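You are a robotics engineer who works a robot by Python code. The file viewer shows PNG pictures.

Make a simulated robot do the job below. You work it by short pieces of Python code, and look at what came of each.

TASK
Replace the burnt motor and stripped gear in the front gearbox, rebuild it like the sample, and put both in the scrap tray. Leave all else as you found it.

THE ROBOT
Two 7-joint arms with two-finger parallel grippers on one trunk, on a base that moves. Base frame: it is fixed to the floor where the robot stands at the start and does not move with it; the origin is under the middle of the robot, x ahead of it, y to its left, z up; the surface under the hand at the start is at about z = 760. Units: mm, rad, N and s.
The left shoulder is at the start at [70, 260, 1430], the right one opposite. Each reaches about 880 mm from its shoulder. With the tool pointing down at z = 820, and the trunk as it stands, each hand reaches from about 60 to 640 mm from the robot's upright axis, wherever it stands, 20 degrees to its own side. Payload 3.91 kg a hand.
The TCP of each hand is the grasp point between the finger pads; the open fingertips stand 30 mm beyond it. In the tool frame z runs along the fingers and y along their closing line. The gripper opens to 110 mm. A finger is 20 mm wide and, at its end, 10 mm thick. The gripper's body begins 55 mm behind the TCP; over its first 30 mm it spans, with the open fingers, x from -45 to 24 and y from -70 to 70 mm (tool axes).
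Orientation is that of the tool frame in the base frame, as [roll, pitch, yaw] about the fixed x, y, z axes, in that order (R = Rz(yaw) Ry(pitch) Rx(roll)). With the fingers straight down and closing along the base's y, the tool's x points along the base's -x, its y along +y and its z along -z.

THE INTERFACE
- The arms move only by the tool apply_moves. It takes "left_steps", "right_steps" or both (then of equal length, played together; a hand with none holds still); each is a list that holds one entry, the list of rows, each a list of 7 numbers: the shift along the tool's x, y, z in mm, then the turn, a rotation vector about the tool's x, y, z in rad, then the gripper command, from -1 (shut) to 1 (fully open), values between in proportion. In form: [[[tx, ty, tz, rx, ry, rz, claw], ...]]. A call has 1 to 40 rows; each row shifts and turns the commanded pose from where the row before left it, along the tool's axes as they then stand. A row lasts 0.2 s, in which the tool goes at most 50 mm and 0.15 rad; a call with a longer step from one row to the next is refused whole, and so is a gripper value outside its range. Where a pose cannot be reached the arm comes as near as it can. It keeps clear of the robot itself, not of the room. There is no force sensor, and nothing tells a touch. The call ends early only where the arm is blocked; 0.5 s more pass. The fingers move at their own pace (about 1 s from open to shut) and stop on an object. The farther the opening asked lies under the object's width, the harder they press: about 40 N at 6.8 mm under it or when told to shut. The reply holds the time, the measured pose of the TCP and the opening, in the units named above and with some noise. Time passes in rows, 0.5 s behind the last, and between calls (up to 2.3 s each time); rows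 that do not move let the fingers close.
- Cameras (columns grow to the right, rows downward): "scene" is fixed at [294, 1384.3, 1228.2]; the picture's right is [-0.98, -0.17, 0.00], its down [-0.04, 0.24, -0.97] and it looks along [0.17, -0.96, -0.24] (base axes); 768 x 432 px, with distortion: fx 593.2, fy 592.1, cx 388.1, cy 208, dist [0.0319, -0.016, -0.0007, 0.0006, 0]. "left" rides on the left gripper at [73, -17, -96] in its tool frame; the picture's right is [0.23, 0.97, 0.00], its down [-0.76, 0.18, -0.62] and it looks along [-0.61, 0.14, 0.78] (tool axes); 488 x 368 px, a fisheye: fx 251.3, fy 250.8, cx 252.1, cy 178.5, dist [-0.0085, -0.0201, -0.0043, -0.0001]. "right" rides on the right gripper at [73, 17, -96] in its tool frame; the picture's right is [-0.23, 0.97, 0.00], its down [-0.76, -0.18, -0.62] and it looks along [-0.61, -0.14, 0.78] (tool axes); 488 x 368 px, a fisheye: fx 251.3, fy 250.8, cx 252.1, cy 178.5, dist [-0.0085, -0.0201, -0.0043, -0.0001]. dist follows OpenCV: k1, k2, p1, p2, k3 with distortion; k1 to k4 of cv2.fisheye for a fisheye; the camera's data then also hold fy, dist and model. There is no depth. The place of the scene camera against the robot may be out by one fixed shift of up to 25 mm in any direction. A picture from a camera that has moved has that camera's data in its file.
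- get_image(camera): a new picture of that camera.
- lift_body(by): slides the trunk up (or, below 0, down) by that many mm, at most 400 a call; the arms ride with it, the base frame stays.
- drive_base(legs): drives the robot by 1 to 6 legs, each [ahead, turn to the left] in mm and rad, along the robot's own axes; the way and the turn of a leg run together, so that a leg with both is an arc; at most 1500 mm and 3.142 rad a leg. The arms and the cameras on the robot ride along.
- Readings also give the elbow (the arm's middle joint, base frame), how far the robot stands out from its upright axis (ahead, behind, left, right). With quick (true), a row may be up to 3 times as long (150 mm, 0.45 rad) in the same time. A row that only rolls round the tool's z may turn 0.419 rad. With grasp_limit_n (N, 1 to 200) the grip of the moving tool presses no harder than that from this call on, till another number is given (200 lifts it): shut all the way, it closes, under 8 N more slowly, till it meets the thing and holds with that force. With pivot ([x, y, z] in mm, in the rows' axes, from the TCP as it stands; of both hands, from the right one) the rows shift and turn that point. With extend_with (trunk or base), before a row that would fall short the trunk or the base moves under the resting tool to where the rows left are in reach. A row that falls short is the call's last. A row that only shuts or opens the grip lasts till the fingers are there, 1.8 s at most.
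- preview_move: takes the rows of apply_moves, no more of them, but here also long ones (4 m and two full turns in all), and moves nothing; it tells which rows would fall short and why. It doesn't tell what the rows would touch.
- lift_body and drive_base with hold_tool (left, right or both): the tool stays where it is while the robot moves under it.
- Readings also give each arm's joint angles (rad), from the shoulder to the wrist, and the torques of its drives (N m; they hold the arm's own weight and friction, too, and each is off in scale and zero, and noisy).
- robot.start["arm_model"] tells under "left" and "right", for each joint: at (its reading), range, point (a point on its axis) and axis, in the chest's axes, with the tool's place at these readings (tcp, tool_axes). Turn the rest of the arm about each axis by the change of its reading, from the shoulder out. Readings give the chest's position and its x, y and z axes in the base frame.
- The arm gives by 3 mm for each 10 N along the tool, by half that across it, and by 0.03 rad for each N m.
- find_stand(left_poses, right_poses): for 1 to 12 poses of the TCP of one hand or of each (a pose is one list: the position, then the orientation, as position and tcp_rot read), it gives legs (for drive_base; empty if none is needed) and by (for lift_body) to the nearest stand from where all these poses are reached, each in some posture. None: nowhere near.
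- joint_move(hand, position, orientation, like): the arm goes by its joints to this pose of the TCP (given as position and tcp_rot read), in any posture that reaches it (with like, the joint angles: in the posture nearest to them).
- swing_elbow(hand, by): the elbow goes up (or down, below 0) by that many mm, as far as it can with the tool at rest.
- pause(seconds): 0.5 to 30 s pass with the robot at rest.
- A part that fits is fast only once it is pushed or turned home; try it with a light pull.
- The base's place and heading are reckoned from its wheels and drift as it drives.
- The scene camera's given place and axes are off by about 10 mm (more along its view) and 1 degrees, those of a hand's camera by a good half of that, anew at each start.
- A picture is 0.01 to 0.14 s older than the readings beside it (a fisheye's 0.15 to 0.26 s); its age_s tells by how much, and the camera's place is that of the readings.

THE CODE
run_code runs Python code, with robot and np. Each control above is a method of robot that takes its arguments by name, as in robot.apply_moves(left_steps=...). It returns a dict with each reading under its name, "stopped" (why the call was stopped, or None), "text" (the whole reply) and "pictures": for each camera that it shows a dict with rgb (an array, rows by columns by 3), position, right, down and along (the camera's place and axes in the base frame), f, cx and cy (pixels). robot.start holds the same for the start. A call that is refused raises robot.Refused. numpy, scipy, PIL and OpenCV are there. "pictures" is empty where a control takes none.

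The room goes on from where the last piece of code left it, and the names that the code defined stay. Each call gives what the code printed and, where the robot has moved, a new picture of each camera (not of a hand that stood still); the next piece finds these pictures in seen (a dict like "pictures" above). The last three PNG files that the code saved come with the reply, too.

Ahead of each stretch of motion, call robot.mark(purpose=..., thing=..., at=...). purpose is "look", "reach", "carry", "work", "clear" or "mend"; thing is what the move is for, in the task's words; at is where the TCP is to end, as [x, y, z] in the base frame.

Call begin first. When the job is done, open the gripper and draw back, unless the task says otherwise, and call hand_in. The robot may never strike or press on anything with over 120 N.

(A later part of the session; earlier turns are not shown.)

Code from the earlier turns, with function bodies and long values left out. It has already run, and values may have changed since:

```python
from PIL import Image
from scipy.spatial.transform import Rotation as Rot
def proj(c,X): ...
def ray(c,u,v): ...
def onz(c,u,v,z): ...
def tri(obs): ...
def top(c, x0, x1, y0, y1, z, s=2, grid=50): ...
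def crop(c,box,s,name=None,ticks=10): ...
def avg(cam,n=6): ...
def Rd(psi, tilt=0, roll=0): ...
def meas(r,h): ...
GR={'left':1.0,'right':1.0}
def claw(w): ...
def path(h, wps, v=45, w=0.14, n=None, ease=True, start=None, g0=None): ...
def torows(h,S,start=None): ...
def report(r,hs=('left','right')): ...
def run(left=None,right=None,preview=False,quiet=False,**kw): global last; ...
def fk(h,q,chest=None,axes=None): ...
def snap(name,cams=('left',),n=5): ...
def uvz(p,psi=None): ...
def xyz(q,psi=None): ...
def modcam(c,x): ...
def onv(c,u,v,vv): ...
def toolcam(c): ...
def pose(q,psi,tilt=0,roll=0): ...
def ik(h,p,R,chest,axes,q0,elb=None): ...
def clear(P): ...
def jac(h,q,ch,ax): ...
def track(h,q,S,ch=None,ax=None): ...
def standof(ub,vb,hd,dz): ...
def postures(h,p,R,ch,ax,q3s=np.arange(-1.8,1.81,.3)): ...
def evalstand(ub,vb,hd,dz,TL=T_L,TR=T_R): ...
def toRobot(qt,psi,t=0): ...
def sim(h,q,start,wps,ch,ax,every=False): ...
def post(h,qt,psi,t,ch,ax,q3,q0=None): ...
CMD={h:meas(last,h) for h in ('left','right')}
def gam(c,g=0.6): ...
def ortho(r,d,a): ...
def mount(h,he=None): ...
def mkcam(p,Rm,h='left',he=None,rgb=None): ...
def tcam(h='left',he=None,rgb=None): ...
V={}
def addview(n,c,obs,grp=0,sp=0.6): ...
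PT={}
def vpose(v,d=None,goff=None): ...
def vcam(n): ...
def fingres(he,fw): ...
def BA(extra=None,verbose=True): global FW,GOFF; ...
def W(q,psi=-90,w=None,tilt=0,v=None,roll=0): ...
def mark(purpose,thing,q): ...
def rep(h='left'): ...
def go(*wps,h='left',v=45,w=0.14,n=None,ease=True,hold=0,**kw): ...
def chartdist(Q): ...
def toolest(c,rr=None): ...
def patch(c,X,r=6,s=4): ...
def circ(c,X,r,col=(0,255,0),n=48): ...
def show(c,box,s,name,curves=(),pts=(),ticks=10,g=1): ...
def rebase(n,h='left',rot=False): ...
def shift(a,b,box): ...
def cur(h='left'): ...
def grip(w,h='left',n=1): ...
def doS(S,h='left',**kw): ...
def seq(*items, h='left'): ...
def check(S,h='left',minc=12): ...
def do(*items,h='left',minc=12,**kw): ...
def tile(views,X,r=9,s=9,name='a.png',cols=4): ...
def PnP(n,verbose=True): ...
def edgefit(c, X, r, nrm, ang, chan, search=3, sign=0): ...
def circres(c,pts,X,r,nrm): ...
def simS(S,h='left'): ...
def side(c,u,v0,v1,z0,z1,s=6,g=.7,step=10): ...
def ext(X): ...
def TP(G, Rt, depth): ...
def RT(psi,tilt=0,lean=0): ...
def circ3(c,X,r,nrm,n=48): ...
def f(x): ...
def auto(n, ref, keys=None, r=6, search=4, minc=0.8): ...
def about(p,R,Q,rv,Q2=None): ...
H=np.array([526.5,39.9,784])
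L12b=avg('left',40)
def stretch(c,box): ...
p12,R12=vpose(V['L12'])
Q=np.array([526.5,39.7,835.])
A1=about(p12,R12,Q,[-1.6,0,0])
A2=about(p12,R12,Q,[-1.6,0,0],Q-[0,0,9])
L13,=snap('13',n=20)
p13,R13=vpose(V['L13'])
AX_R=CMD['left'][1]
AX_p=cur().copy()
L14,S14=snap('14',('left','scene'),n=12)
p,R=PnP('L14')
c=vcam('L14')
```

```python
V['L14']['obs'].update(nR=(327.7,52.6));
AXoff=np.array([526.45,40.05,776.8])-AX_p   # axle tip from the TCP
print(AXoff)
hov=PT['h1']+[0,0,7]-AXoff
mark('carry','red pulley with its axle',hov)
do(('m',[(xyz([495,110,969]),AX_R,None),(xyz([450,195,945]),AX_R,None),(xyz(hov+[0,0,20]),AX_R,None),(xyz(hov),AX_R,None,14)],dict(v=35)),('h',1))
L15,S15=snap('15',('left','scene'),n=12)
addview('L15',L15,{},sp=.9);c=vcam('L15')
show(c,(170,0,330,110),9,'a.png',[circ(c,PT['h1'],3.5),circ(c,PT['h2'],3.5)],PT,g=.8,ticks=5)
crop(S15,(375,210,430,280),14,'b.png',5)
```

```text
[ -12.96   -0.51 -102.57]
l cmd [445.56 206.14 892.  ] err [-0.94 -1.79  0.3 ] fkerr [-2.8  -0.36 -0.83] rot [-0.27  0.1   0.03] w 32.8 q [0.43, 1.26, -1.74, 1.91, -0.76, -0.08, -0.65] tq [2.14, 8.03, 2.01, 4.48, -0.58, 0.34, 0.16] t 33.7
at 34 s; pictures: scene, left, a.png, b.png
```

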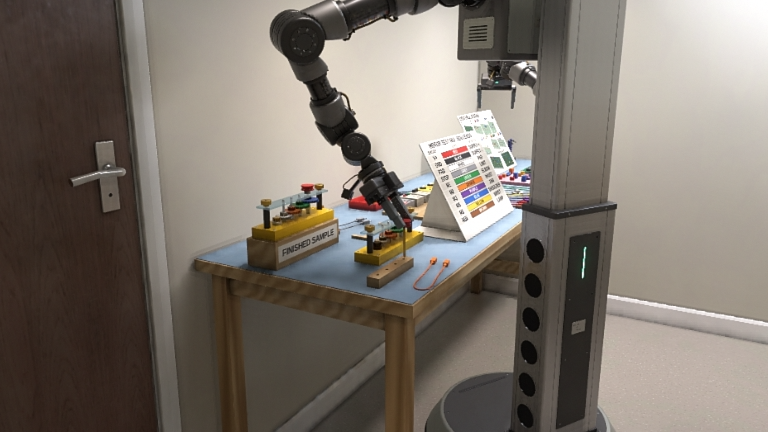

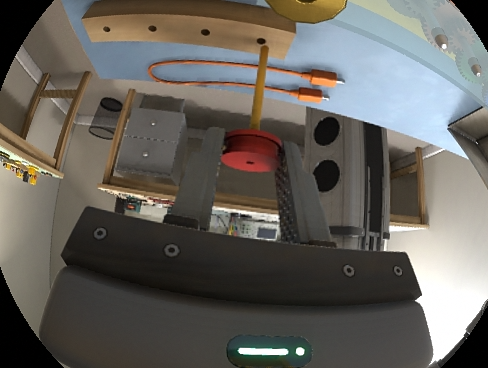

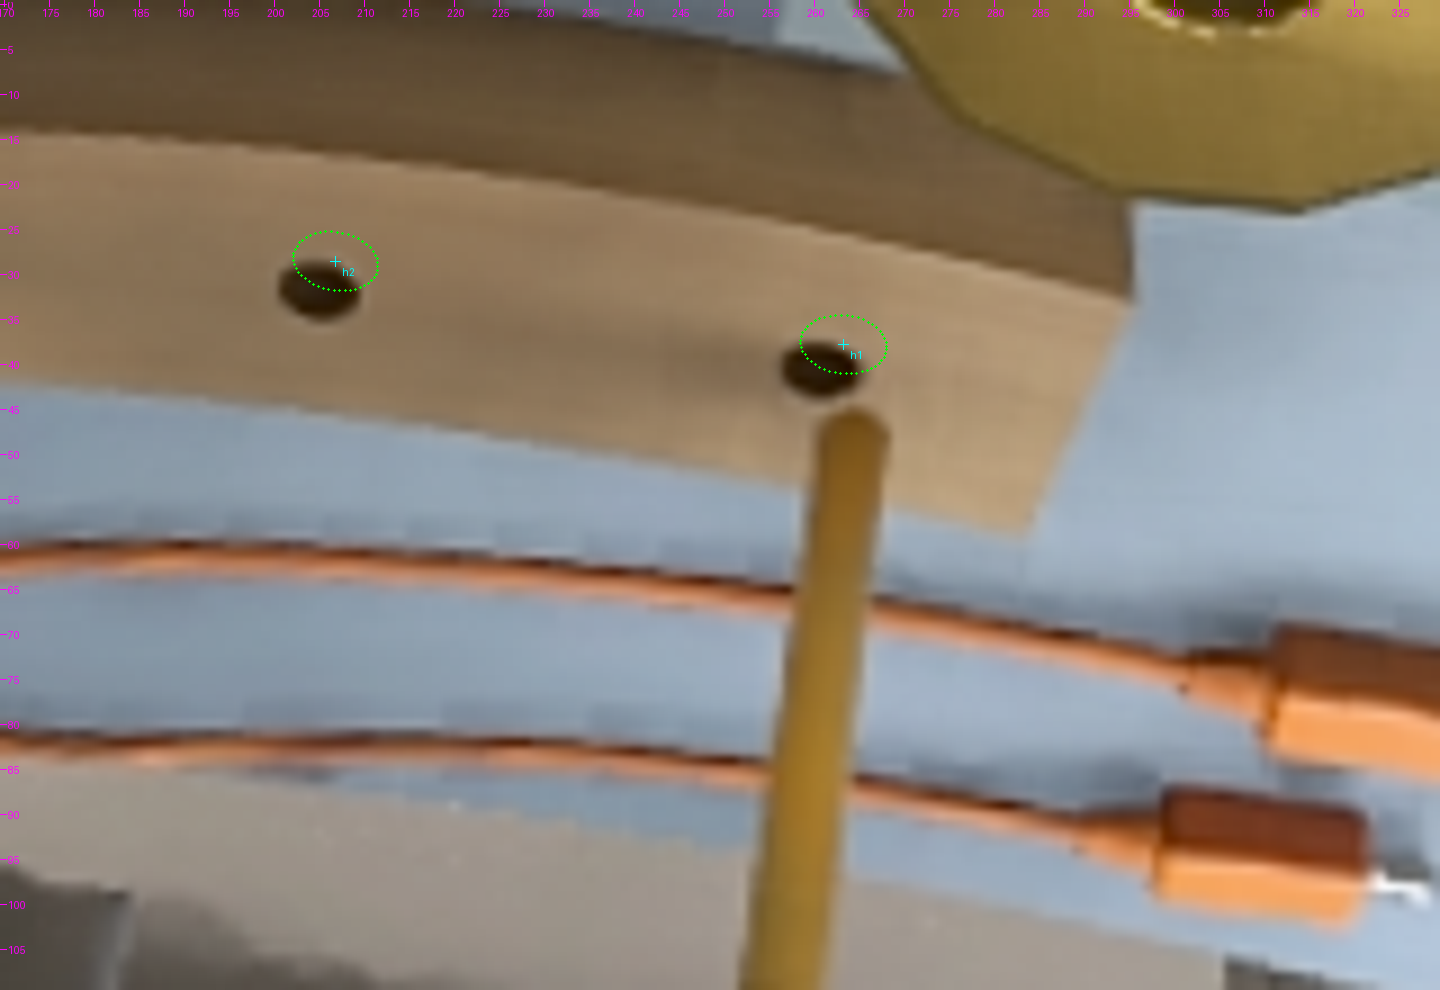

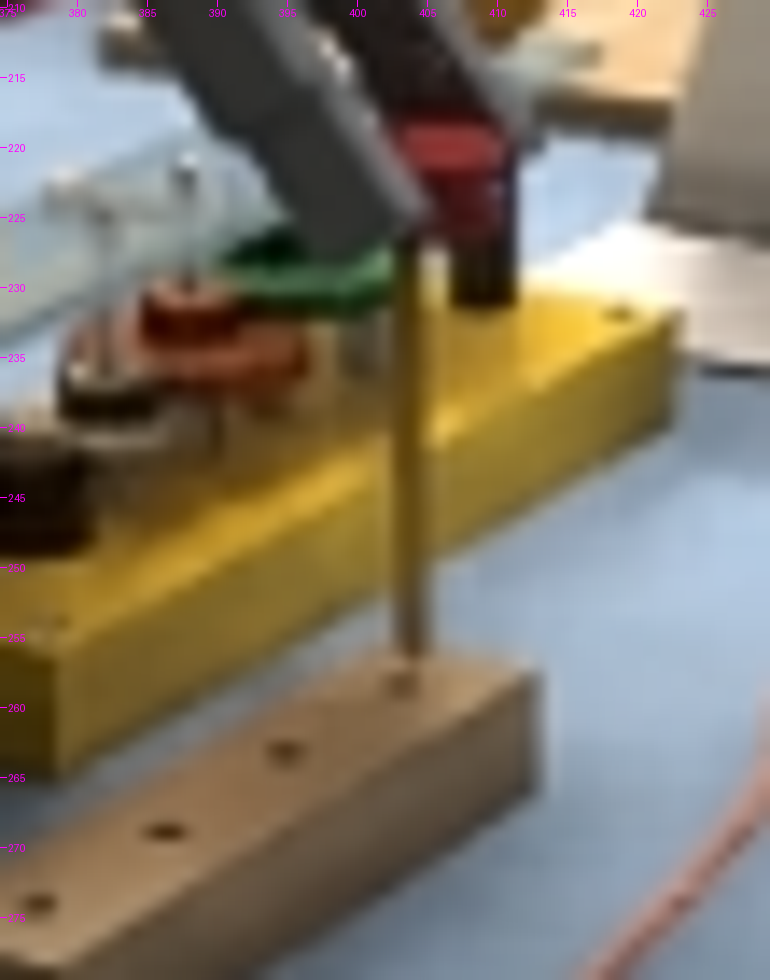

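```python
def blob(c,q,r=6,dark=True,thr=.5):
    x0,y0=int(round(q[0])),int(round(q[1]));g=c['rgb'][max(y0-r,0):y0+r+1,max(x0-r,0):x0+r+1].astype(float).mean(2)
    if not dark: g=-g
    bg=np.median(np.r_[g[0],g[-1],g[:,0],g[:,-1]]);lo=np.percentile(g,4);w=np.clip((bg-g)/(bg-lo),0,1);w=np.clip((w-.25)/.5,0,1)
    Y,X=np.mgrid[:g.shape[0],:g.shape[1]];return (float((w*X).sum()/w.sum()+max(x0-r,0)),float((w*Y).sum()/w.sum()+max(y0-r,0)))
V['L15']['obs']=dict(h1=(260.5,40.5),h2=blob(c,(205,32),7),h3=blob(c,(153,28),7),h4=blob(c,(106,29),6))
print(V['L15']['obs'])
p,R=PnP('L15')
tipT=R13.T@(np.array([526.45,40.05,776.8])-p13);axT=R13.T@np.array([0,0,1.])
print('tip px',proj(tcam(),tipT),proj(tcam(),tipT+3*axT),'top px',proj(tcam(),tipT+90.6*axT))
print('tip world',p+R@tipT,'hole',PT['h1'],'axis',R@axT)
tile(['L15'],PT['o'],14,12,'a.png');tile(['L15'],PT['w'],14,12,'b.png')
```

```text
{'h1': (260.5, 40.5), 'h2': (204.96230177570982, 31.871450954325326), 'h3': (152.08678619767812, 28.0772479979998), 'h4': (106.2383053504602, 28.8233033276019)}
L15 pose [446.66 203.99 891.06] d [ 3.2  -1.1  -0.35 -0.4  -0.49 -0.4 ] res {'h1': [0.3, 0.2], 'h2': [0.1, -0.1], 'h3': [-0.1, -0.2], 'h4': [-0.2, -0.0]}
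tip px [264.35  45.65] [263.99  48.43] top px [249.82 162.38]
tip world [433.08 202.64 787.49] hole [432.6  205.63 782.43] axis [0.   0.01 1.  ]
at 34 s; pictures: a.png, b.png
```

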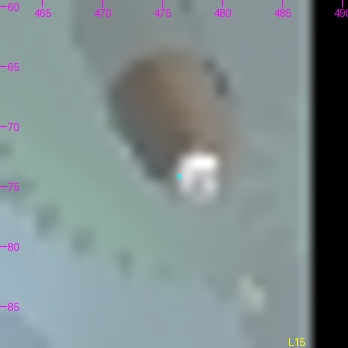

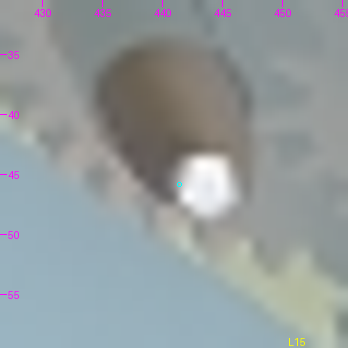

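```python
V['L15']['obs'].update(w=(443.7,45.9),o=(477.9,74.1));V['L15']['sp']=1.2;V['L14']['sp']=1.2
import io,contextlib,time
t0=time.time();BA(ext);print(time.time()-t0)
p13,R13=vpose(V['L13']);tipT=R13.T@(np.r_[PT['hole'][:2],776.8]-p13);axT=R13.T@np.array([0,0,1.])
p,R=vpose(V['L15']);tip=p+R@tipT;d=PT['h1']-tip;print(p,tip,d,R@axT)
```

```text
HE [ 5.39  0.83 -3.29  2.98 -4.55  5.16] +- [0.45 0.27 0.65 1.2  1.6  1.85] goff [1.45 1.77 2.64] fw [-0.33  0.69] cost 62.37953798859999 338
fing [ 0.66  0.32  0.53  0.85 -0.33  0.01 -0.81 -0.3   0.41 -0.56 -0.46 -0.27 -0.18 -0.15 -0.66 -0.09 -0.29 -0.13 -0.33  0.22  0.19 -0.95 -0.47  2.29]
L10 [ 0.03  0.1  -0.17 -0.03  0.04 -0.27] {}
L11 [-0.17 -0.38  0.06 -0.88 -0.04 -0.38] {}
L12 [-0.01 -0.24 -0.41  3.96 -0.    1.24] {'g': [0.8, 0.5], 'nL': [-0.2, 0.8]}
L13 [-0.33  0.31  0.51  0.37  0.17 -0.04] {}
L14 [ 1.8  -0.26 -1.96 -0.57 -0.28 -0.22] {}
L15 [ 0.88 -0.42 -0.48 -0.24 -0.3  -0.37] {}
Hbot [616.19  55.11 760.07] [0.59 0.42 0.78]
Hfb [ 675.68 -106.    771.8 ] [2.8  4.32 3.65]
Hff [ 616.77 -109.48  768.24] [1.82 3.95 3.24]
Hnb [673.    56.04 772.28] [3.85 2.36 3.61]
Hnf [616.13  55.02 768.86] [0.62 0.45 0.94]
bBLb [562.21 221.28 760.24] [0.69 1.02 0.75]
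bBLt [562.19 221.22 784.26] [0.66 1.02 0.63]
bBRb [562.38 -27.27 760.03] [0.5  0.53 0.73]
bBRt [562.32 -27.2  784.29] [0.48 0.52 0.62]
cf [563.76 -66.98 762.29] [0.56 0.78 0.84]
g [526.36  76.52 841.55] [0.31 0.31 0.47]
h1 [431.68 206.61 783.01] [0.64 0.72 0.7 ]
h2 [431.72 248.34 783.02] [0.69 0.85 0.71]
h3 [431.65 290.2  783.02] [0.76 1.01 0.72]
h4 [431.51 332.17 783.  ] [0.83 1.17 0.72]
hole [526.32  40.39 784.31] [0.42 0.42 0.63]
nL [526.05 205.72 852.98] [0.48 0.74 0.48]
nR [526.29 -11.33 853.07] [0.35 0.43 0.44]
o [526.25 109.89 841.45] [0.32 0.38 0.46]
red [526.31  40.42 860.97] [0.32 0.46 0.69]
sBL [554.11 212.28 785.08] [0.56 0.76 0.62]
sBR [554.16 -18.37 785.04] [0.45 0.48 0.6 ]
sFL [498.24 212.16 785.09] [0.53 0.73 0.63]
sFR [498.34 -18.45 785.05] [0.44 0.5  0.62]
sb [687.07 103.95 760.09] [0.87 0.53 0.74]
w [526.12 141.01 841.45] [0.37 0.47 0.47]
4.9844419956207275
[444.34 204.68 890.94] [431.39 203.79 787.03] [ 0.29  2.82 -4.03] [0. 0. 1.]
at 34 s; pictures: none, as the robot has not moved
```

```python
a=cur()+[0.3,2.8,-0.5]
mark('carry','red pulley with its axle',a-[0,0,20])
do(('m',[(xyz(a),AX_R,None)],dict(v=2,ease=False)),('m',[(xyz(a-[0,0,20]),AX_R,None)],dict(v=4,ease=False)),('h',1))
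L16,S16=snap('16',('left','scene'),n=8)
addview('L16',L16,{},sp=1.2);auto('L16','L15',['h2','h3','h4'],search=6);PnP('L16');c=vcam('L16')
show(c,(170,0,330,180),6,'a.png',[circ(c,PT['h1'],3.5),circ(c,PT['h2'],3.5)],PT,g=.8,ticks=5)
```

```text
l cmd [445.86 208.94 871.5 ] err [ 0.06 -1.44  0.3 ] fkerr [-2.52  0.23 -0.86] rot [-0.26  0.24 -0.12] w 32.8 q [0.4, 1.22, -1.74, 1.83, -0.74, -0.05, -0.68] tq [2.67, 8.38, 1.55, 4.62, -0.67, 0.2, 0.09] t 35.6
L16 pose [445.38 207.77 871.54] d [ 0.9  -0.65  0.61  0.12 -0.1  -0.13] res {'h2': [0.3, -0.0], 'h3': [-0.0, -0.0], 'h4': [-0.2, 0.0]}
at 36 s; pictures: scene, left, a.png
```

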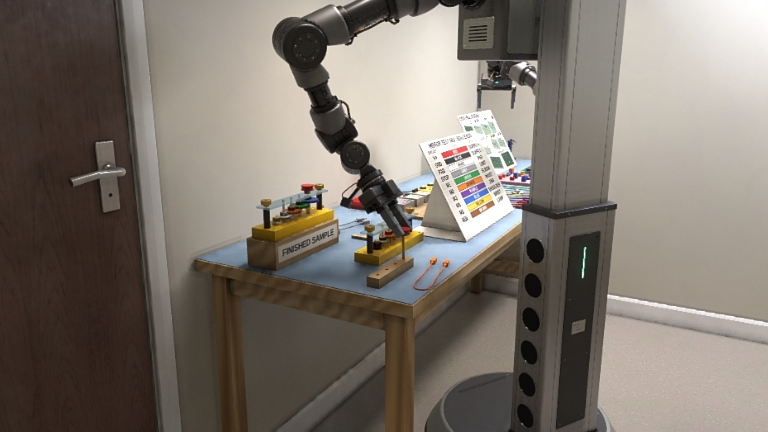

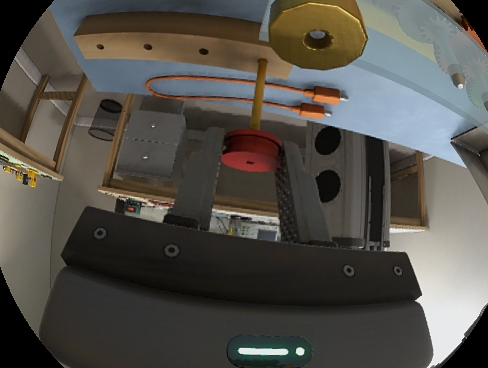

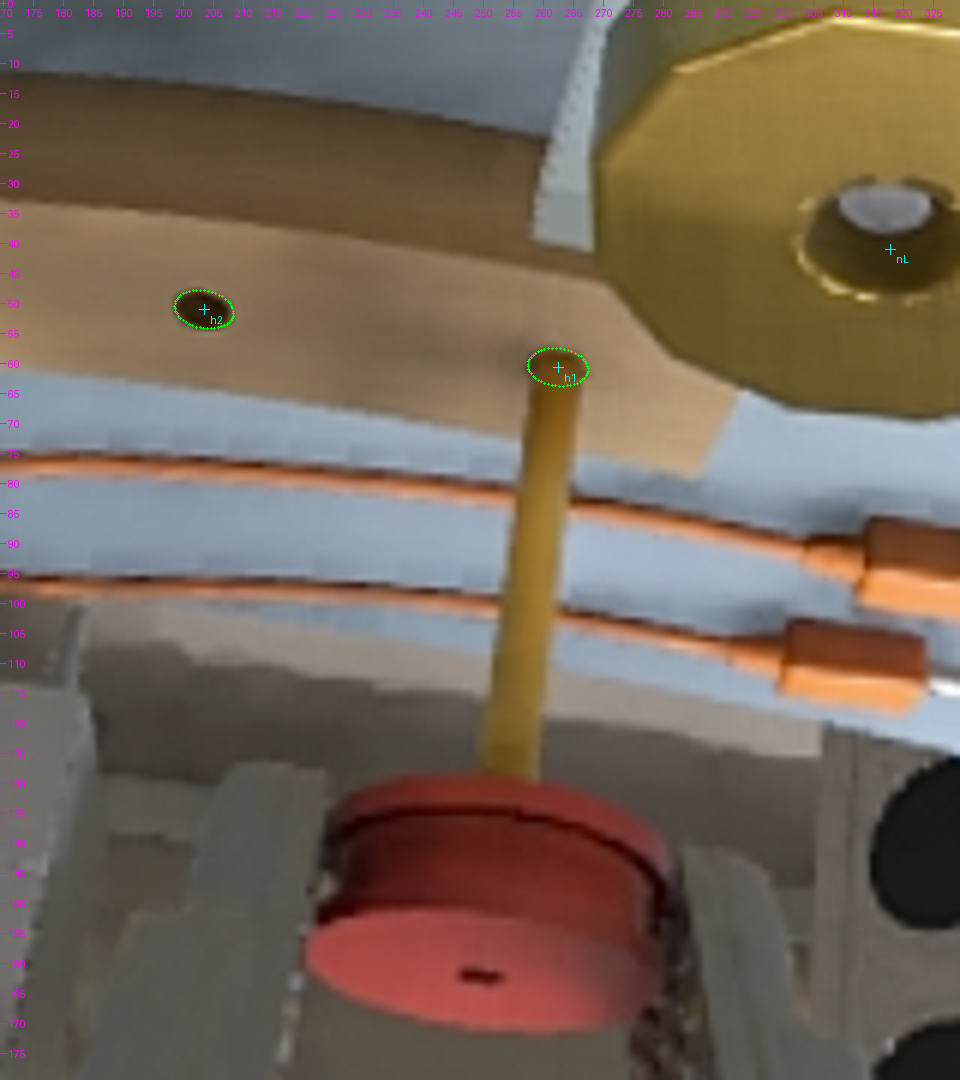

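```python
RACK=(CMD['left'][0].copy(),AX_R);rebase('L16',rot=True);RACKtrue=(CMD['left'][0].copy(),CMD['left'][1])
mark('clear','red pulley with its axle',cur()+[21,0,28])
do(('g',48))
L17,=snap('17',n=4)
nL=PT['nL'].copy()
S=seq(('m',[(xyz(cur()+[23,0,32]),CMD['left'][1],None,18),W((500,206,908),-235,44,15),W((nL[0],nL[1],900),-285,40,0)],dict(v=35)),('m',[W((nL[0],nL[1],872),-285,38)],dict(v=12,ease=False)),('h',1))
simS(S)
crop(L17,(170,0,330,180),5,'a.png')
```

```text
rebase by [-0.47 -1.18  0.04] [-0.23  0.29 -0.18]
l cmd [445.38 207.77 871.54] err [ 0.52  0.46 -0.14] fkerr [-1.16  1.4  -0.54] rot [-0.06 -0.15  0.14] w 48.0 q [0.4, 1.22, -1.74, 1.83, -0.74, -0.05, -0.68] tq [3.43, 8.79, 1.46, 4.74, -0.8, 0.33, 0.14] t 36.5
tcp [450. 208. 878.] cam [575. 225. 907.] [0.43, 1.23, -1.74, 1.84, -0.76, -0.05, -0.67] j5 [ 618.  216. 1087.] elb [ 629.  333. 1289.] 0.2 236
tcp [460. 208. 892.] cam [585. 225. 921.] [0.46, 1.26, -1.73, 1.88, -0.8, -0.03, -0.66] j5 [ 627.  215. 1101.] elb [ 631.  337. 1301.] 0.0 237
tcp [469. 208. 904.] cam [594. 223. 933.] [0.49, 1.29, -1.72, 1.91, -0.84, -0.04, -0.67] j5 [ 634.  213. 1114.] elb [ 633.  340. 1310.] 0.0 235
tcp [473. 207. 904.] cam [597. 208. 940.] [0.51, 1.28, -1.72, 1.95, -0.87, -0.13, -0.73] j5 [ 632.  202. 1119.] elb [ 635.  338. 1310.] 0.1 227
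tcp [477. 207. 905.] cam [599. 194. 947.] [0.52, 1.28, -1.73, 1.99, -0.89, -0.23, -0.8] j5 [ 629.  193. 1123.] elb [ 637.  335. 1308.] 0.1 218
tcp [481. 207. 905.] cam [598. 180. 954.] [0.53, 1.27, -1.74, 2.03, -0.91, -0.33, -0.86] j5 [ 624.  184. 1127.] elb [ 639.  334. 1307.] 0.1 210
tcp [485. 207. 906.] cam [596. 168. 961.] [0.54, 1.26, -1.75, 2.06, -0.92, -0.43, -0.94] j5 [ 618.  178. 1131.] elb [ 640.  332. 1306.] 0.1 204
tcp [489. 207. 907.] cam [591. 156. 967.] [0.54, 1.26, -1.75, 2.1, -0.92, -0.53, -1.01] j5 [ 611.  173. 1134.] elb [ 640.  331. 1304.] 0.1 199
tcp [493. 206. 907.] cam [586. 145. 974.] [0.53, 1.26, -1.76, 2.13, -0.91, -0.63, -1.1] j5 [ 603.  170. 1137.] elb [ 639.  331. 1303.] 0.2 197
tcp [498. 206. 908.] cam [578. 136. 980.] [0.52, 1.26, -1.77, 2.16, -0.88, -0.73, -1.21] j5 [ 594.  171. 1139.] elb [ 638.  332. 1303.] 0.0 196
tcp [501. 206. 908.] cam [571. 129. 985.] [0.5, 1.27, -1.78, 2.18, -0.82, -0.8, -1.37] j5 [ 587.  176. 1141.] elb [ 635.  336. 1305.] 0.0 198
tcp [505. 206. 906.] cam [564. 124. 987.] [0.48, 1.29, -1.78, 2.18, -0.73, -0.82, -1.57] j5 [ 582.  186. 1143.] elb [ 631.  342. 1310.] 0.0 202
tcp [509. 206. 905.] cam [556. 120. 990.] [0.46, 1.31, -1.79, 2.18, -0.62, -0.84, -1.78] j5 [ 578.  197. 1144.] elb [ 627.  348. 1316.] 0.0 207
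tcp [513. 206. 904.] cam [549. 118. 992.] [0.43, 1.34, -1.79, 2.17, -0.5, -0.83, -2.0] j5 [ 572.  208. 1146.] elb [ 622.  354. 1323.] 0.0 212
tcp [517. 206. 903.] cam [541. 118. 994.] [0.41, 1.36, -1.8, 2.17, -0.39, -0.82, -2.22] j5 [ 567.  220. 1147.] elb [ 619.  359. 1328.] 0.0 218
tcp [520. 206. 902.] cam [533. 119. 997.] [0.39, 1.38, -1.81, 2.16, -0.29, -0.79, -2.43] j5 [ 563.  231. 1148.] elb [ 615.  363. 1334.] 0.0 224
tcp [524. 206. 901.] cam [525. 122. 999.] [0.37, 1.39, -1.82, 2.14, -0.2, -0.75, -2.63] j5 [ 560.  241. 1148.] elb [ 613.  366. 1339.] 0.0 228
tcp [526. 206. 900.] cam [ 522.  124. 1000.] [0.36, 1.4, -1.82, 2.14, -0.16, -0.72, -2.72] j5 [ 559.  245. 1148.] elb [ 612.  368. 1341.] 0.0 231
tcp [526. 206. 891.] cam [522. 124. 991.] [0.36, 1.38, -1.82, 2.11, -0.14, -0.71, -2.72] j5 [ 558.  245. 1139.] elb [ 612.  365. 1333.] 0.1 231
tcp [526. 206. 881.] cam [522. 124. 981.] [0.35, 1.36, -1.83, 2.08, -0.13, -0.71, -2.72] j5 [ 558.  245. 1130.] elb [ 613.  362. 1326.] 0.1 231
tcp [526. 206. 872.] cam [522. 124. 972.] [0.34, 1.33, -1.83, 2.05, -0.12, -0.7, -2.73] j5 [ 557.  245. 1121.] elb [ 613.  359. 1318.] 0.1 230
tcp [526. 206. 872.] cam [522. 124. 972.] [0.34, 1.33, -1.83, 2.05, -0.12, -0.7, -2.73] j5 [ 557.  245. 1121.] elb [ 613.  359. 1318.] 0.1 230
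at 37 s; pictures: scene, left, a.png
```

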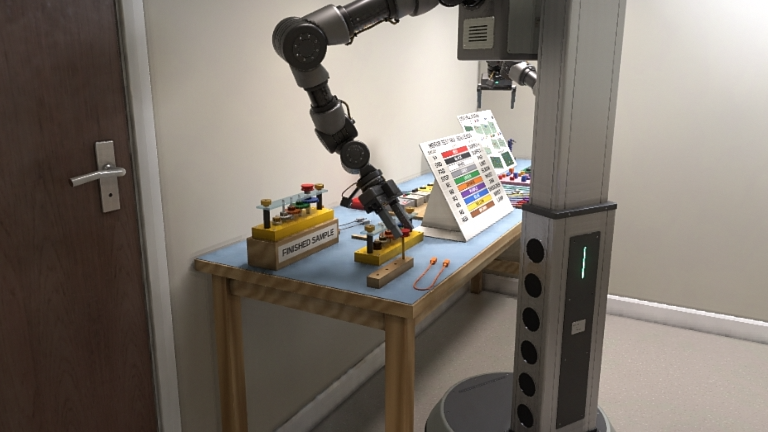

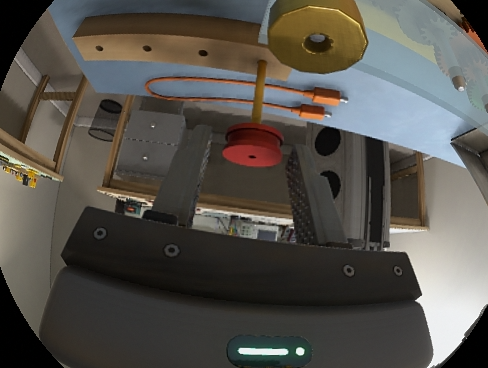

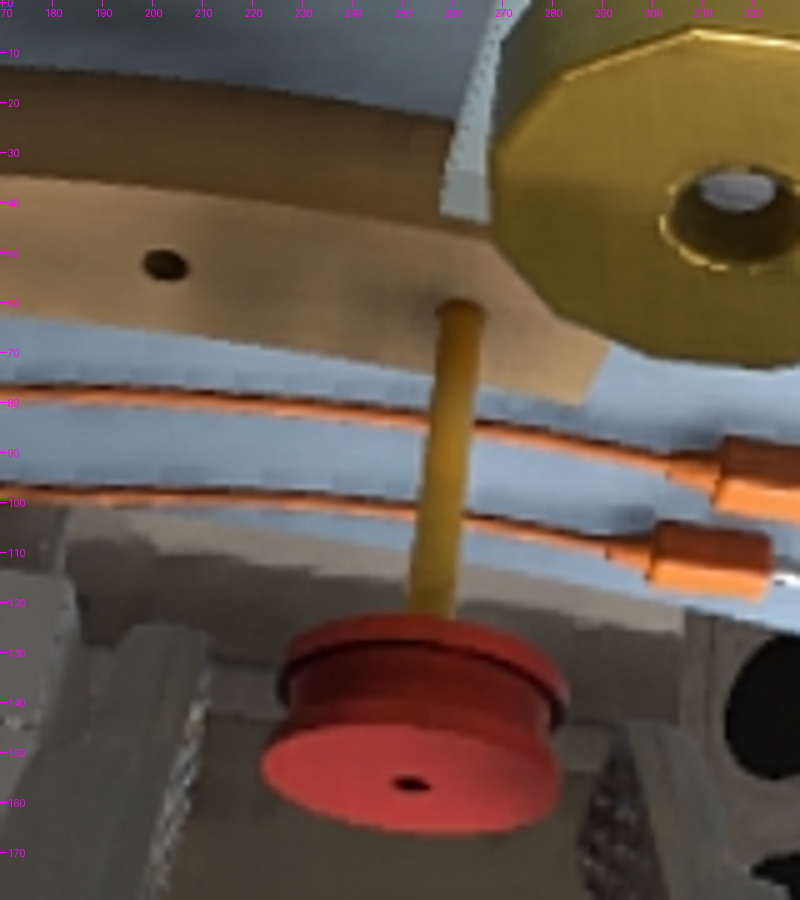

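```python
mark('reach','left thumb nut',(nL[0],nL[1],872))
check(S);doS(S)
L18,=snap('18',n=6)
addview('L18',L18,{},sp=1.2);c=vcam('L18')
show(c,(100,0,420,240),4.5,'a.png',[circ(c,PT['nL'],13)],PT,g=.8)
```

```text
l cmd [526.05 205.72 872.  ] err [0.53 0.64 1.  ] fkerr [-1.64  2.57  0.17] rot [-0.04 -0.5   0.21] w 38.7 q [0.33, 1.34, -1.84, 2.05, -0.09, -0.7, -2.74] tq [1.03, 8.85, 1.17, 5.66, 0.01, -0.1, 0.14] t 41.1
at 41 s; pictures: scene, left, a.png
```

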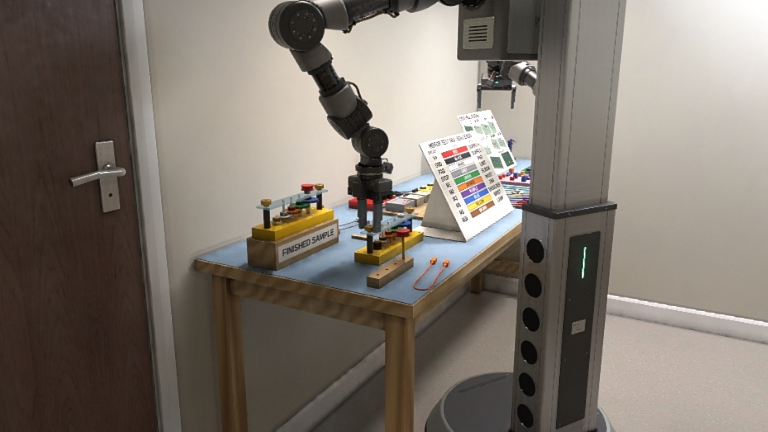

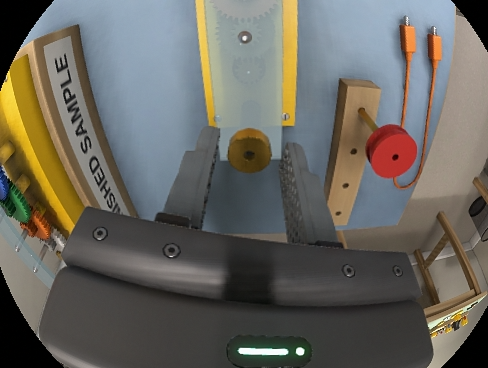

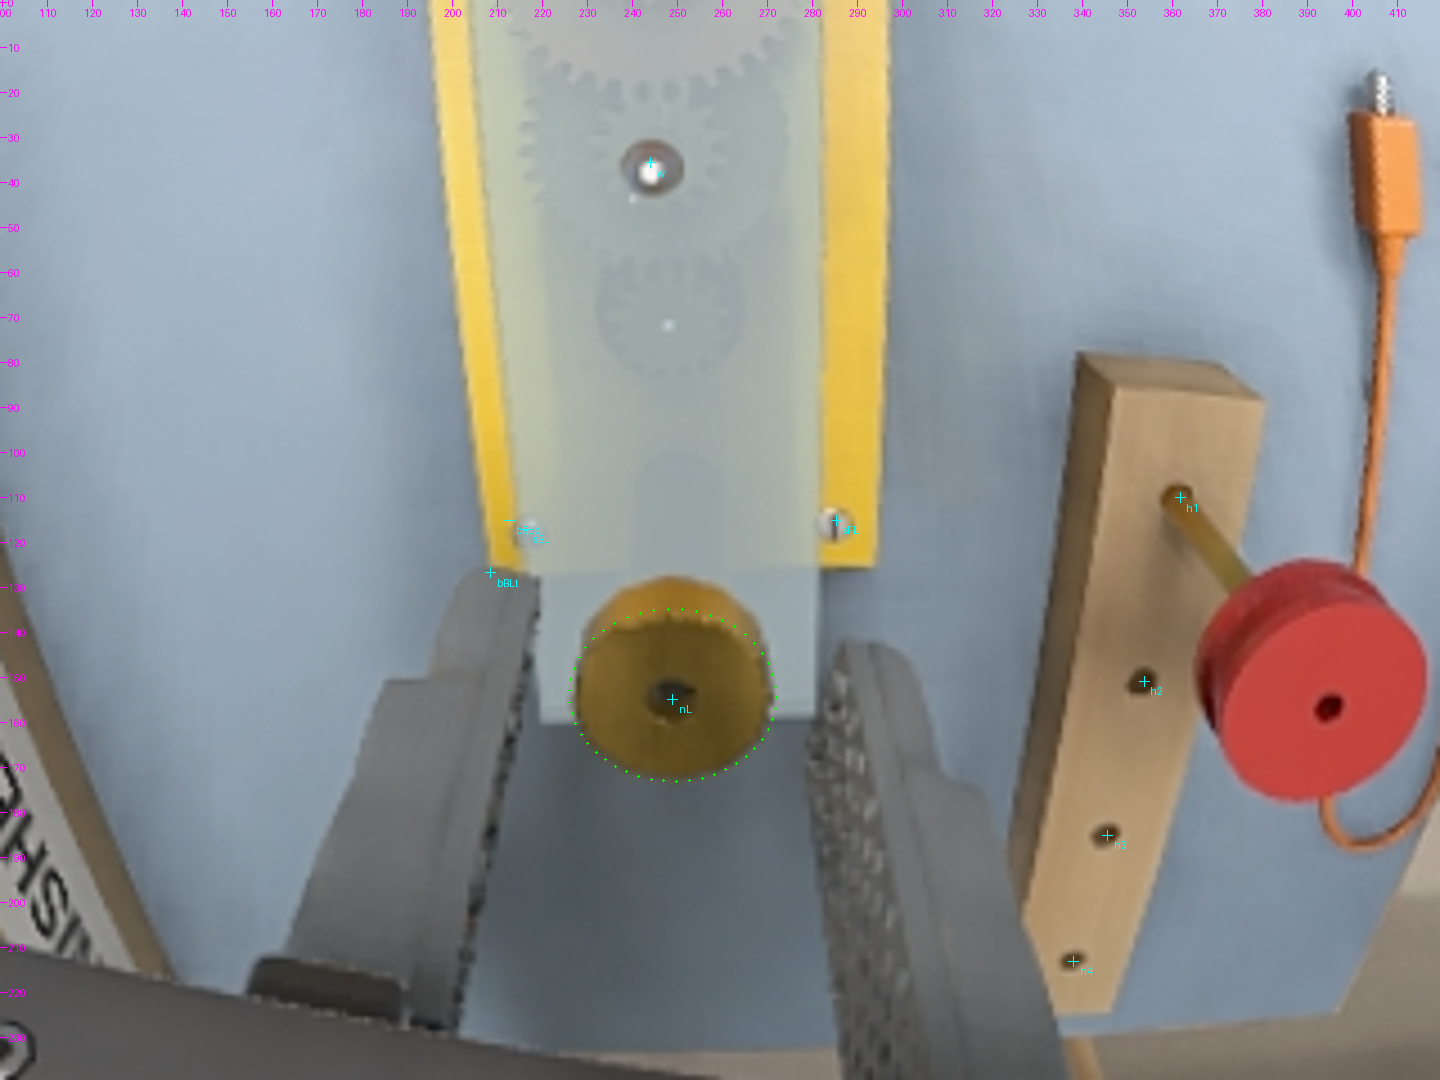

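```python
V['L18']['obs']=dict(nL=(248.6,155.3),sFL=(284.9,115.9),sBL=(216.5,117.8,.6),w=(243.8,37.5),h2=blob(c,(353.3,151),6),h3=blob(c,(345.2,185),6),h4=blob(c,(337.8,213),5),m=(247.9,71.6))
V['L9']['obs']['m']=(89.4,97.2);V['L0']['obs']['m']=(99.4,118.4);V['L16']['obs']['nL']=(316.3,39.5,1.5)
BA(ext)
p,R=vpose(V['L18']);print(p,R[:,2]*1000,'nut in tool',R.T@(PT['nL']-p),onz(tcam(),248.6,155.3,p[2]-PT['nL'][2]))
for n in ('L5','L11'): pass
print('gripped pulley centre in tool',onz(tcam(),250.3,158.3,vpose(V['L5'])[0][2]-PT['red'][2]))
```

```text
HE [ 5.67  0.74 -3.71  2.83 -4.56  5.07] +- [0.38 0.25 0.57 1.14 1.5  1.74] goff [1.34 2.41 3.49] fw [-0.3   0.86] cost 65.06730904108947 366
fing [ 0.67  0.35  0.55  0.88 -0.35  0.03 -0.83 -0.28  0.44 -0.52 -0.41 -0.23 -0.19 -0.17 -0.67 -0.11 -0.24 -0.1  -0.29  0.23  0.26 -0.93 -0.43  2.88]
L12 [-0.06 -0.24 -0.45  3.86  0.01  1.26] {'g': [0.8, 0.5]}
L13 [-0.37  0.31  0.46  0.37  0.18 -0.06] {}
L14 [ 1.73 -0.26 -1.81 -0.6  -0.27 -0.23] {}
L15 [ 0.44 -0.1  -0.57 -0.09 -0.06 -0.09] {}
L16 [ 0.67 -0.5   0.8   0.12 -0.27 -0.33] {}
L18 [-0.23 -0.48  0.75  0.07  0.06 -0.32] {}
Hbot [616.48  55.21 759.79] [0.55 0.41 0.74]
Hfb [ 675.88 -105.82  771.97] [2.76 4.26 3.6 ]
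Hff [ 616.94 -109.41  768.32] [1.8  3.91 3.2 ]
Hnb [673.69  56.1  771.76] [3.85 2.36 3.61]
Hnf [616.42  55.12 768.61] [0.58 0.43 0.92]
bBLb [562.35 221.68 759.98] [0.64 0.9  0.7 ]
bBLt [562.33 221.62 784.05] [0.61 0.9  0.6 ]
bBRb [562.55 -27.44 759.75] [0.48 0.51 0.69]
bBRt [562.49 -27.36 784.07] [0.47 0.5  0.58]
cf [563.93 -67.26 762.  ] [0.55 0.75 0.8 ]
g [526.38  76.64 841.45] [0.3  0.29 0.46]
h1 [431.35 206.98 782.73] [0.57 0.59 0.65]
h2 [431.28 248.8  782.74] [0.6  0.68 0.65]
h3 [431.23 290.76 782.74] [0.66 0.82 0.67]
h4 [431.08 332.83 782.72] [0.72 0.97 0.67]
hole [526.35  40.4  784.09] [0.42 0.42 0.6 ]
m [526.3  169.97 802.68] [0.44 0.48 0.59]
nL [526.08 206.16 852.85] [0.41 0.56 0.46]
nR [526.31 -11.48 853.  ] [0.34 0.42 0.43]
o [526.26 110.11 841.35] [0.3  0.32 0.45]
red [526.33  40.43 860.93] [0.32 0.46 0.68]
sBL [554.25 212.74 784.86] [0.49 0.61 0.58]
sBR [554.31 -18.52 784.83] [0.43 0.47 0.57]
sFL [498.18 212.65 784.86] [0.46 0.58 0.59]
sFR [498.29 -18.58 784.83] [0.42 0.48 0.58]
sb [687.56 104.2  759.81] [0.79 0.48 0.7 ]
w [526.12 141.33 841.36] [0.34 0.37 0.46]
[525.16 207.1  873.2 ] [   7.3     0.31 -999.97] nut in tool [ 0.71 -0.99 20.36] [ 0.8  -1.03 20.35]
gripped pulley centre in tool [ 2.02 -0.26 15.8 ]
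at 41 s; pictures: none, as the robot has not moved
```

```python
rebase('L18',rot=True)
PS={'left':-285}
def rolls(deg,step=0.38,start=None,g=None,dz=0):
    p,R=start or CMD['left'];g=GR['left'] if g is None else g
    n=int(np.ceil(abs(np.radians(deg))/step))+1;wt=np.ones(n);wt[0]=wt[-1]=.5;t=np.cumsum(wt)/wt.sum()
    return [(p+[0,0,dz*x],R*Rot.from_rotvec([0,0,-np.radians(deg)*x]),g) for x in t]
mark('work','left thumb nut',(*PT['nL'][:2],872))
S=seq(('m',[W((*PT['nL'][:2],872.3),-285,33)],dict(v=3,ease=False)),('g',0))
S+=rolls(315,start=S[-1][:2],g=-1)
S+=[S[-1]]
check(S);doS(S)
L19,S19=snap('19',('left','scene'),n=6)
addview('L19',L19,{},sp=1.2);c=vcam('L19')
show(c,(100,0,420,240),4.5,'a.png',[circ(c,PT['nL'],12.5)],PT,g=.8);crop(S19,(350,205,400,260),16,'b.png',5)
```

```text
rebase by [-0.9   1.37  1.2 ] [ 0.02 -0.42  0.16]
l cmd [526.08 206.16 872.3 ] err [ 0.27 -0.71  0.4 ] fkerr [-1.47  2.51  0.89] rot [ 0.01  0.08 -0.14] w 24.3 q [0.06, 1.35, -1.49, 2.05, -0.18, -0.7, 2.73] tq [1.05, 8.25, 2.58, 4.11, 0.64, 0.18, 0.18] t 45.4
at 45 s; pictures: scene, left, a.png, b.png
```

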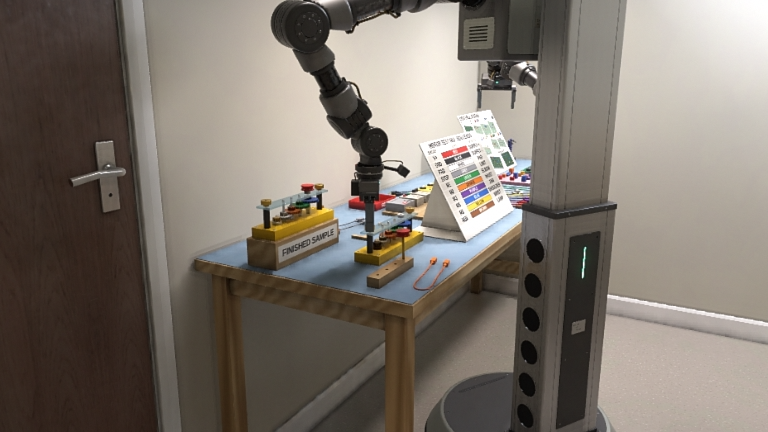

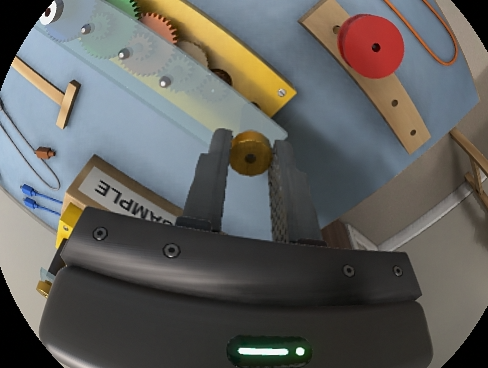

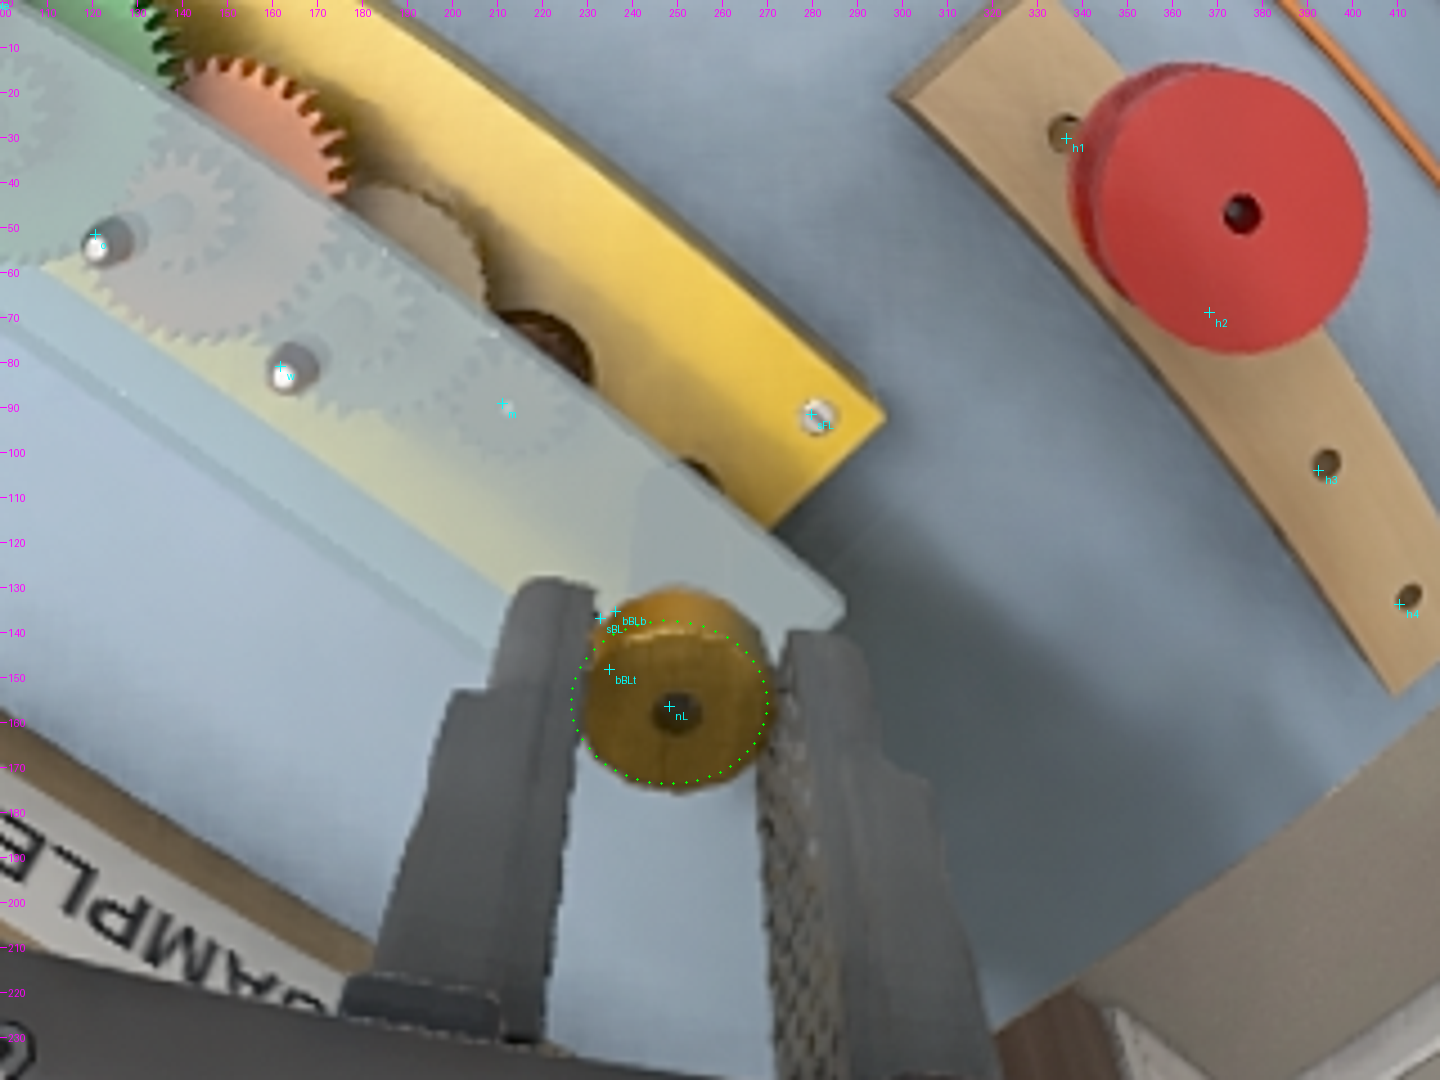

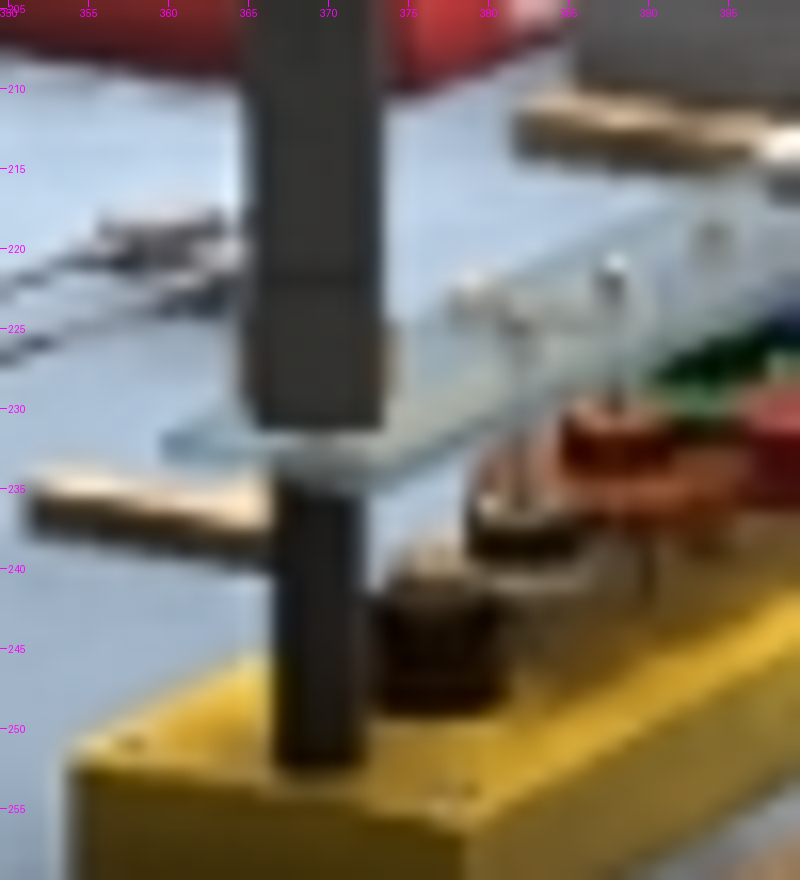

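```python
V['L19']['obs']=dict(sFL=(280.8,91.9),w=(162.3,83.6),o=(120.7,54),m=(212,89.8),h3=blob(c,(393.9,102.3),5),h4=blob(c,(412.2,132),5))
PnP('L19')
ims=[tile(['L19'],PT[k],12,12,None) for k in ('g','Hnf','sb','Hnb')]
o=Image.new('RGB',(300*4,300));[o.paste(x,(300*i,0)) for i,x in enumerate(ims)];o.save('b.png')
def zonaxis(c,q,uv):
    o,w=ray(c,*q);t=((np.array(uv)-o[:2])@w[:2])/(w[:2]@w[:2]);X=o+t*w;return X[2],X[:2]-uv
print(zonaxis(vcam('L19'),(249.8,157.9),PT['nL'][:2]),zonaxis(vcam('L18'),(248.6,155.3),PT['nL'][:2]))
a=crop(gam(L18,.6),(220,120,280,185),12,None,5);b=crop(gam(L19,.6),(220,120,280,185),12,None,5)
o=Image.new('RGB',(a.width*2,a.height));o.paste(a,(0,0));o.paste(b,(a.width,0));o.save('a.png')
```

```text
L19 pose [526.1  206.18 872.29] d [  0.48  -0.95  -0.79   0.91  -0.8  -12.13] res {'sFL': [0.2, -0.0], 'w': [0.1, -0.9], 'o': [-0.2, -0.3], 'm': [-0.0, 0.4], 'h3': [-0.3, 0.4], 'h4': [-0.4, 0.6]}
(np.float64(853.1616375775732), array([ 0.06, -0.07])) (np.float64(852.7078525428441), array([ 0.03, -0.  ]))
at 45 s; pictures: b.png, a.png
```

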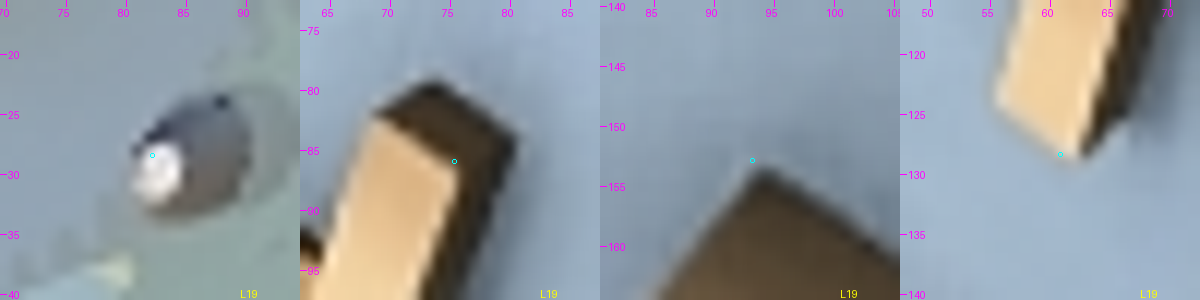

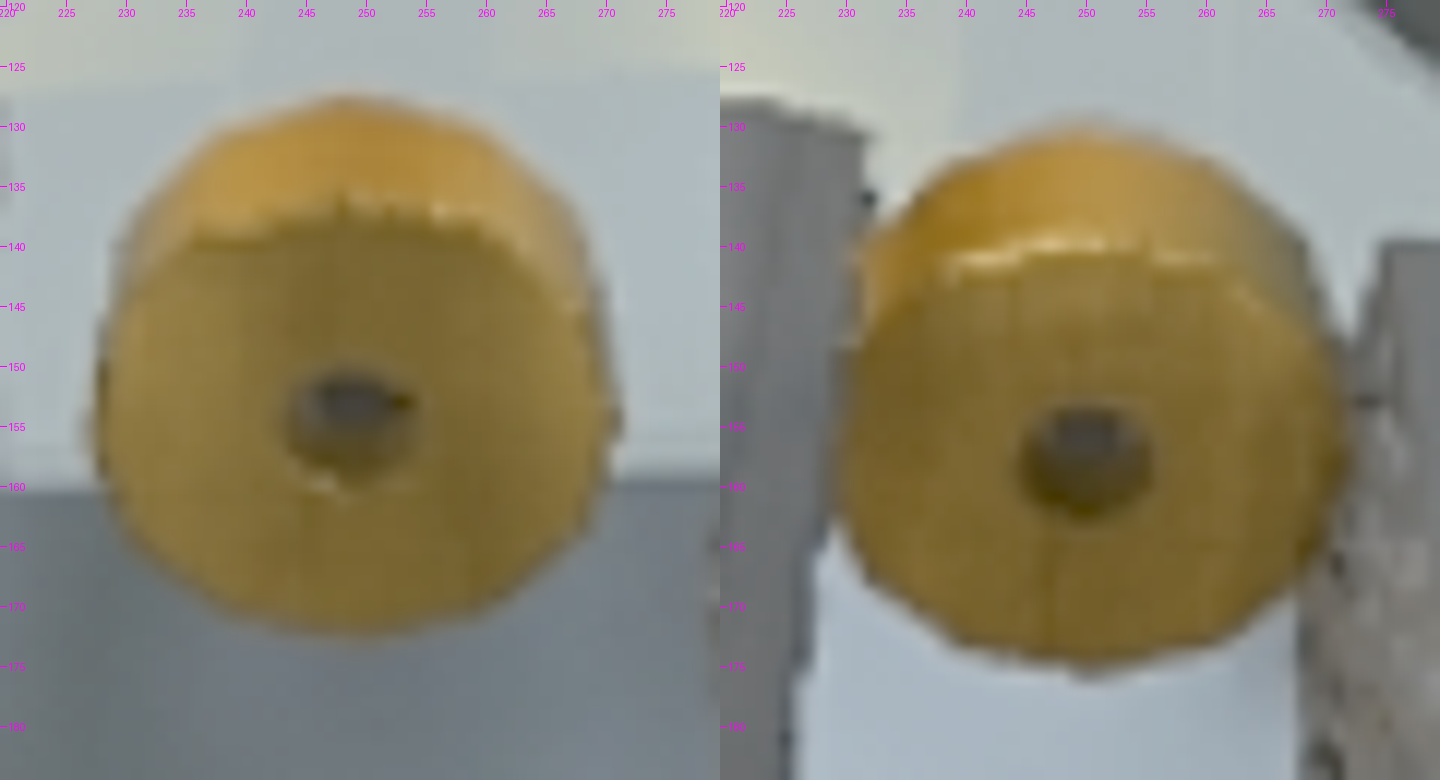

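```python
V['L19']['obs'].update(g=(82.6,29.7),Hnf=(75.6,87),sb=(94,152.9),Hnb=(62.3,129.2),Hbot=(80.6,83.8));V['L19']['R']=vpose(V['L19'])[1];PnP('L19')
do(('m',[(CMD['left'][0]+[0,0,4],CMD['left'][1],None)],dict(v=2,ease=False)),('h',1))
L20,=snap('20',n=6)
addview('L20',L20,{},sp=1.2);auto('L20','L19',search=5);PnP('L20')
print(zonaxis(vcam('L20'),(249.8,157.9),PT['nL'][:2]),shift(L19,L20,(235,135,268,178)))
crop(gam(L20,.6),(220,120,280,185),12,'a.png',5)
```

```text
L19 pose [525.91 206.03 872.72] d [ 0.3  -1.11 -0.36 -0.77 -0.84 -4.09] res {'sFL': [0.2, -0.0], 'w': [0.2, -0.4], 'o': [0.0, 0.5], 'm': [0.1, 0.7], 'h3': [-0.3, -0.0], 'h4': [-0.3, 0.1], 'g': [-0.2, -0.3], 'Hnf': [0.3, -0.4], 'sb': [-0.1, 0.4], 'Hnb': [-0.7, -0.3], 'Hbot': [-0.1, -0.2]}
l cmd [526.08 206.16 876.3 ] err [ 0.27 -0.71 -3.6 ] fkerr [-1.68  1.15 -2.2 ] rot [-0.04  0.   -0.11] w 24.3 q [0.06, 1.35, -1.49, 2.05, -0.18, -0.7, 2.73] tq [1.98, 9.88, 3.62, 6.14, 0.61, -0.02, 0.08] t 46.0
L20 pose [525.95 206.15 872.81] d [ 0.46 -0.17 -0.82 -0.74 -0.98  0.17] res {'sFL': [0.2, -0.2], 'w': [0.2, -0.6], 'o': [0.0, 0.5], 'm': [0.0, 0.6], 'h3': [-0.3, -0.1], 'h4': [-0.2, -0.0], 'g': [-0.3, -0.1], 'Hnf': [0.4, -0.3], 'sb': [0.1, 0.4], 'Hnb': [-0.6, -0.0], 'Hbot': [0.0, 0.0]}
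(np.float64(853.457558938965), array([ 0.04, -0.05])) (array([0.01, 0.07], dtype=float32), 0.9921340915344224)
at 46 s; pictures: scene, a.png
```

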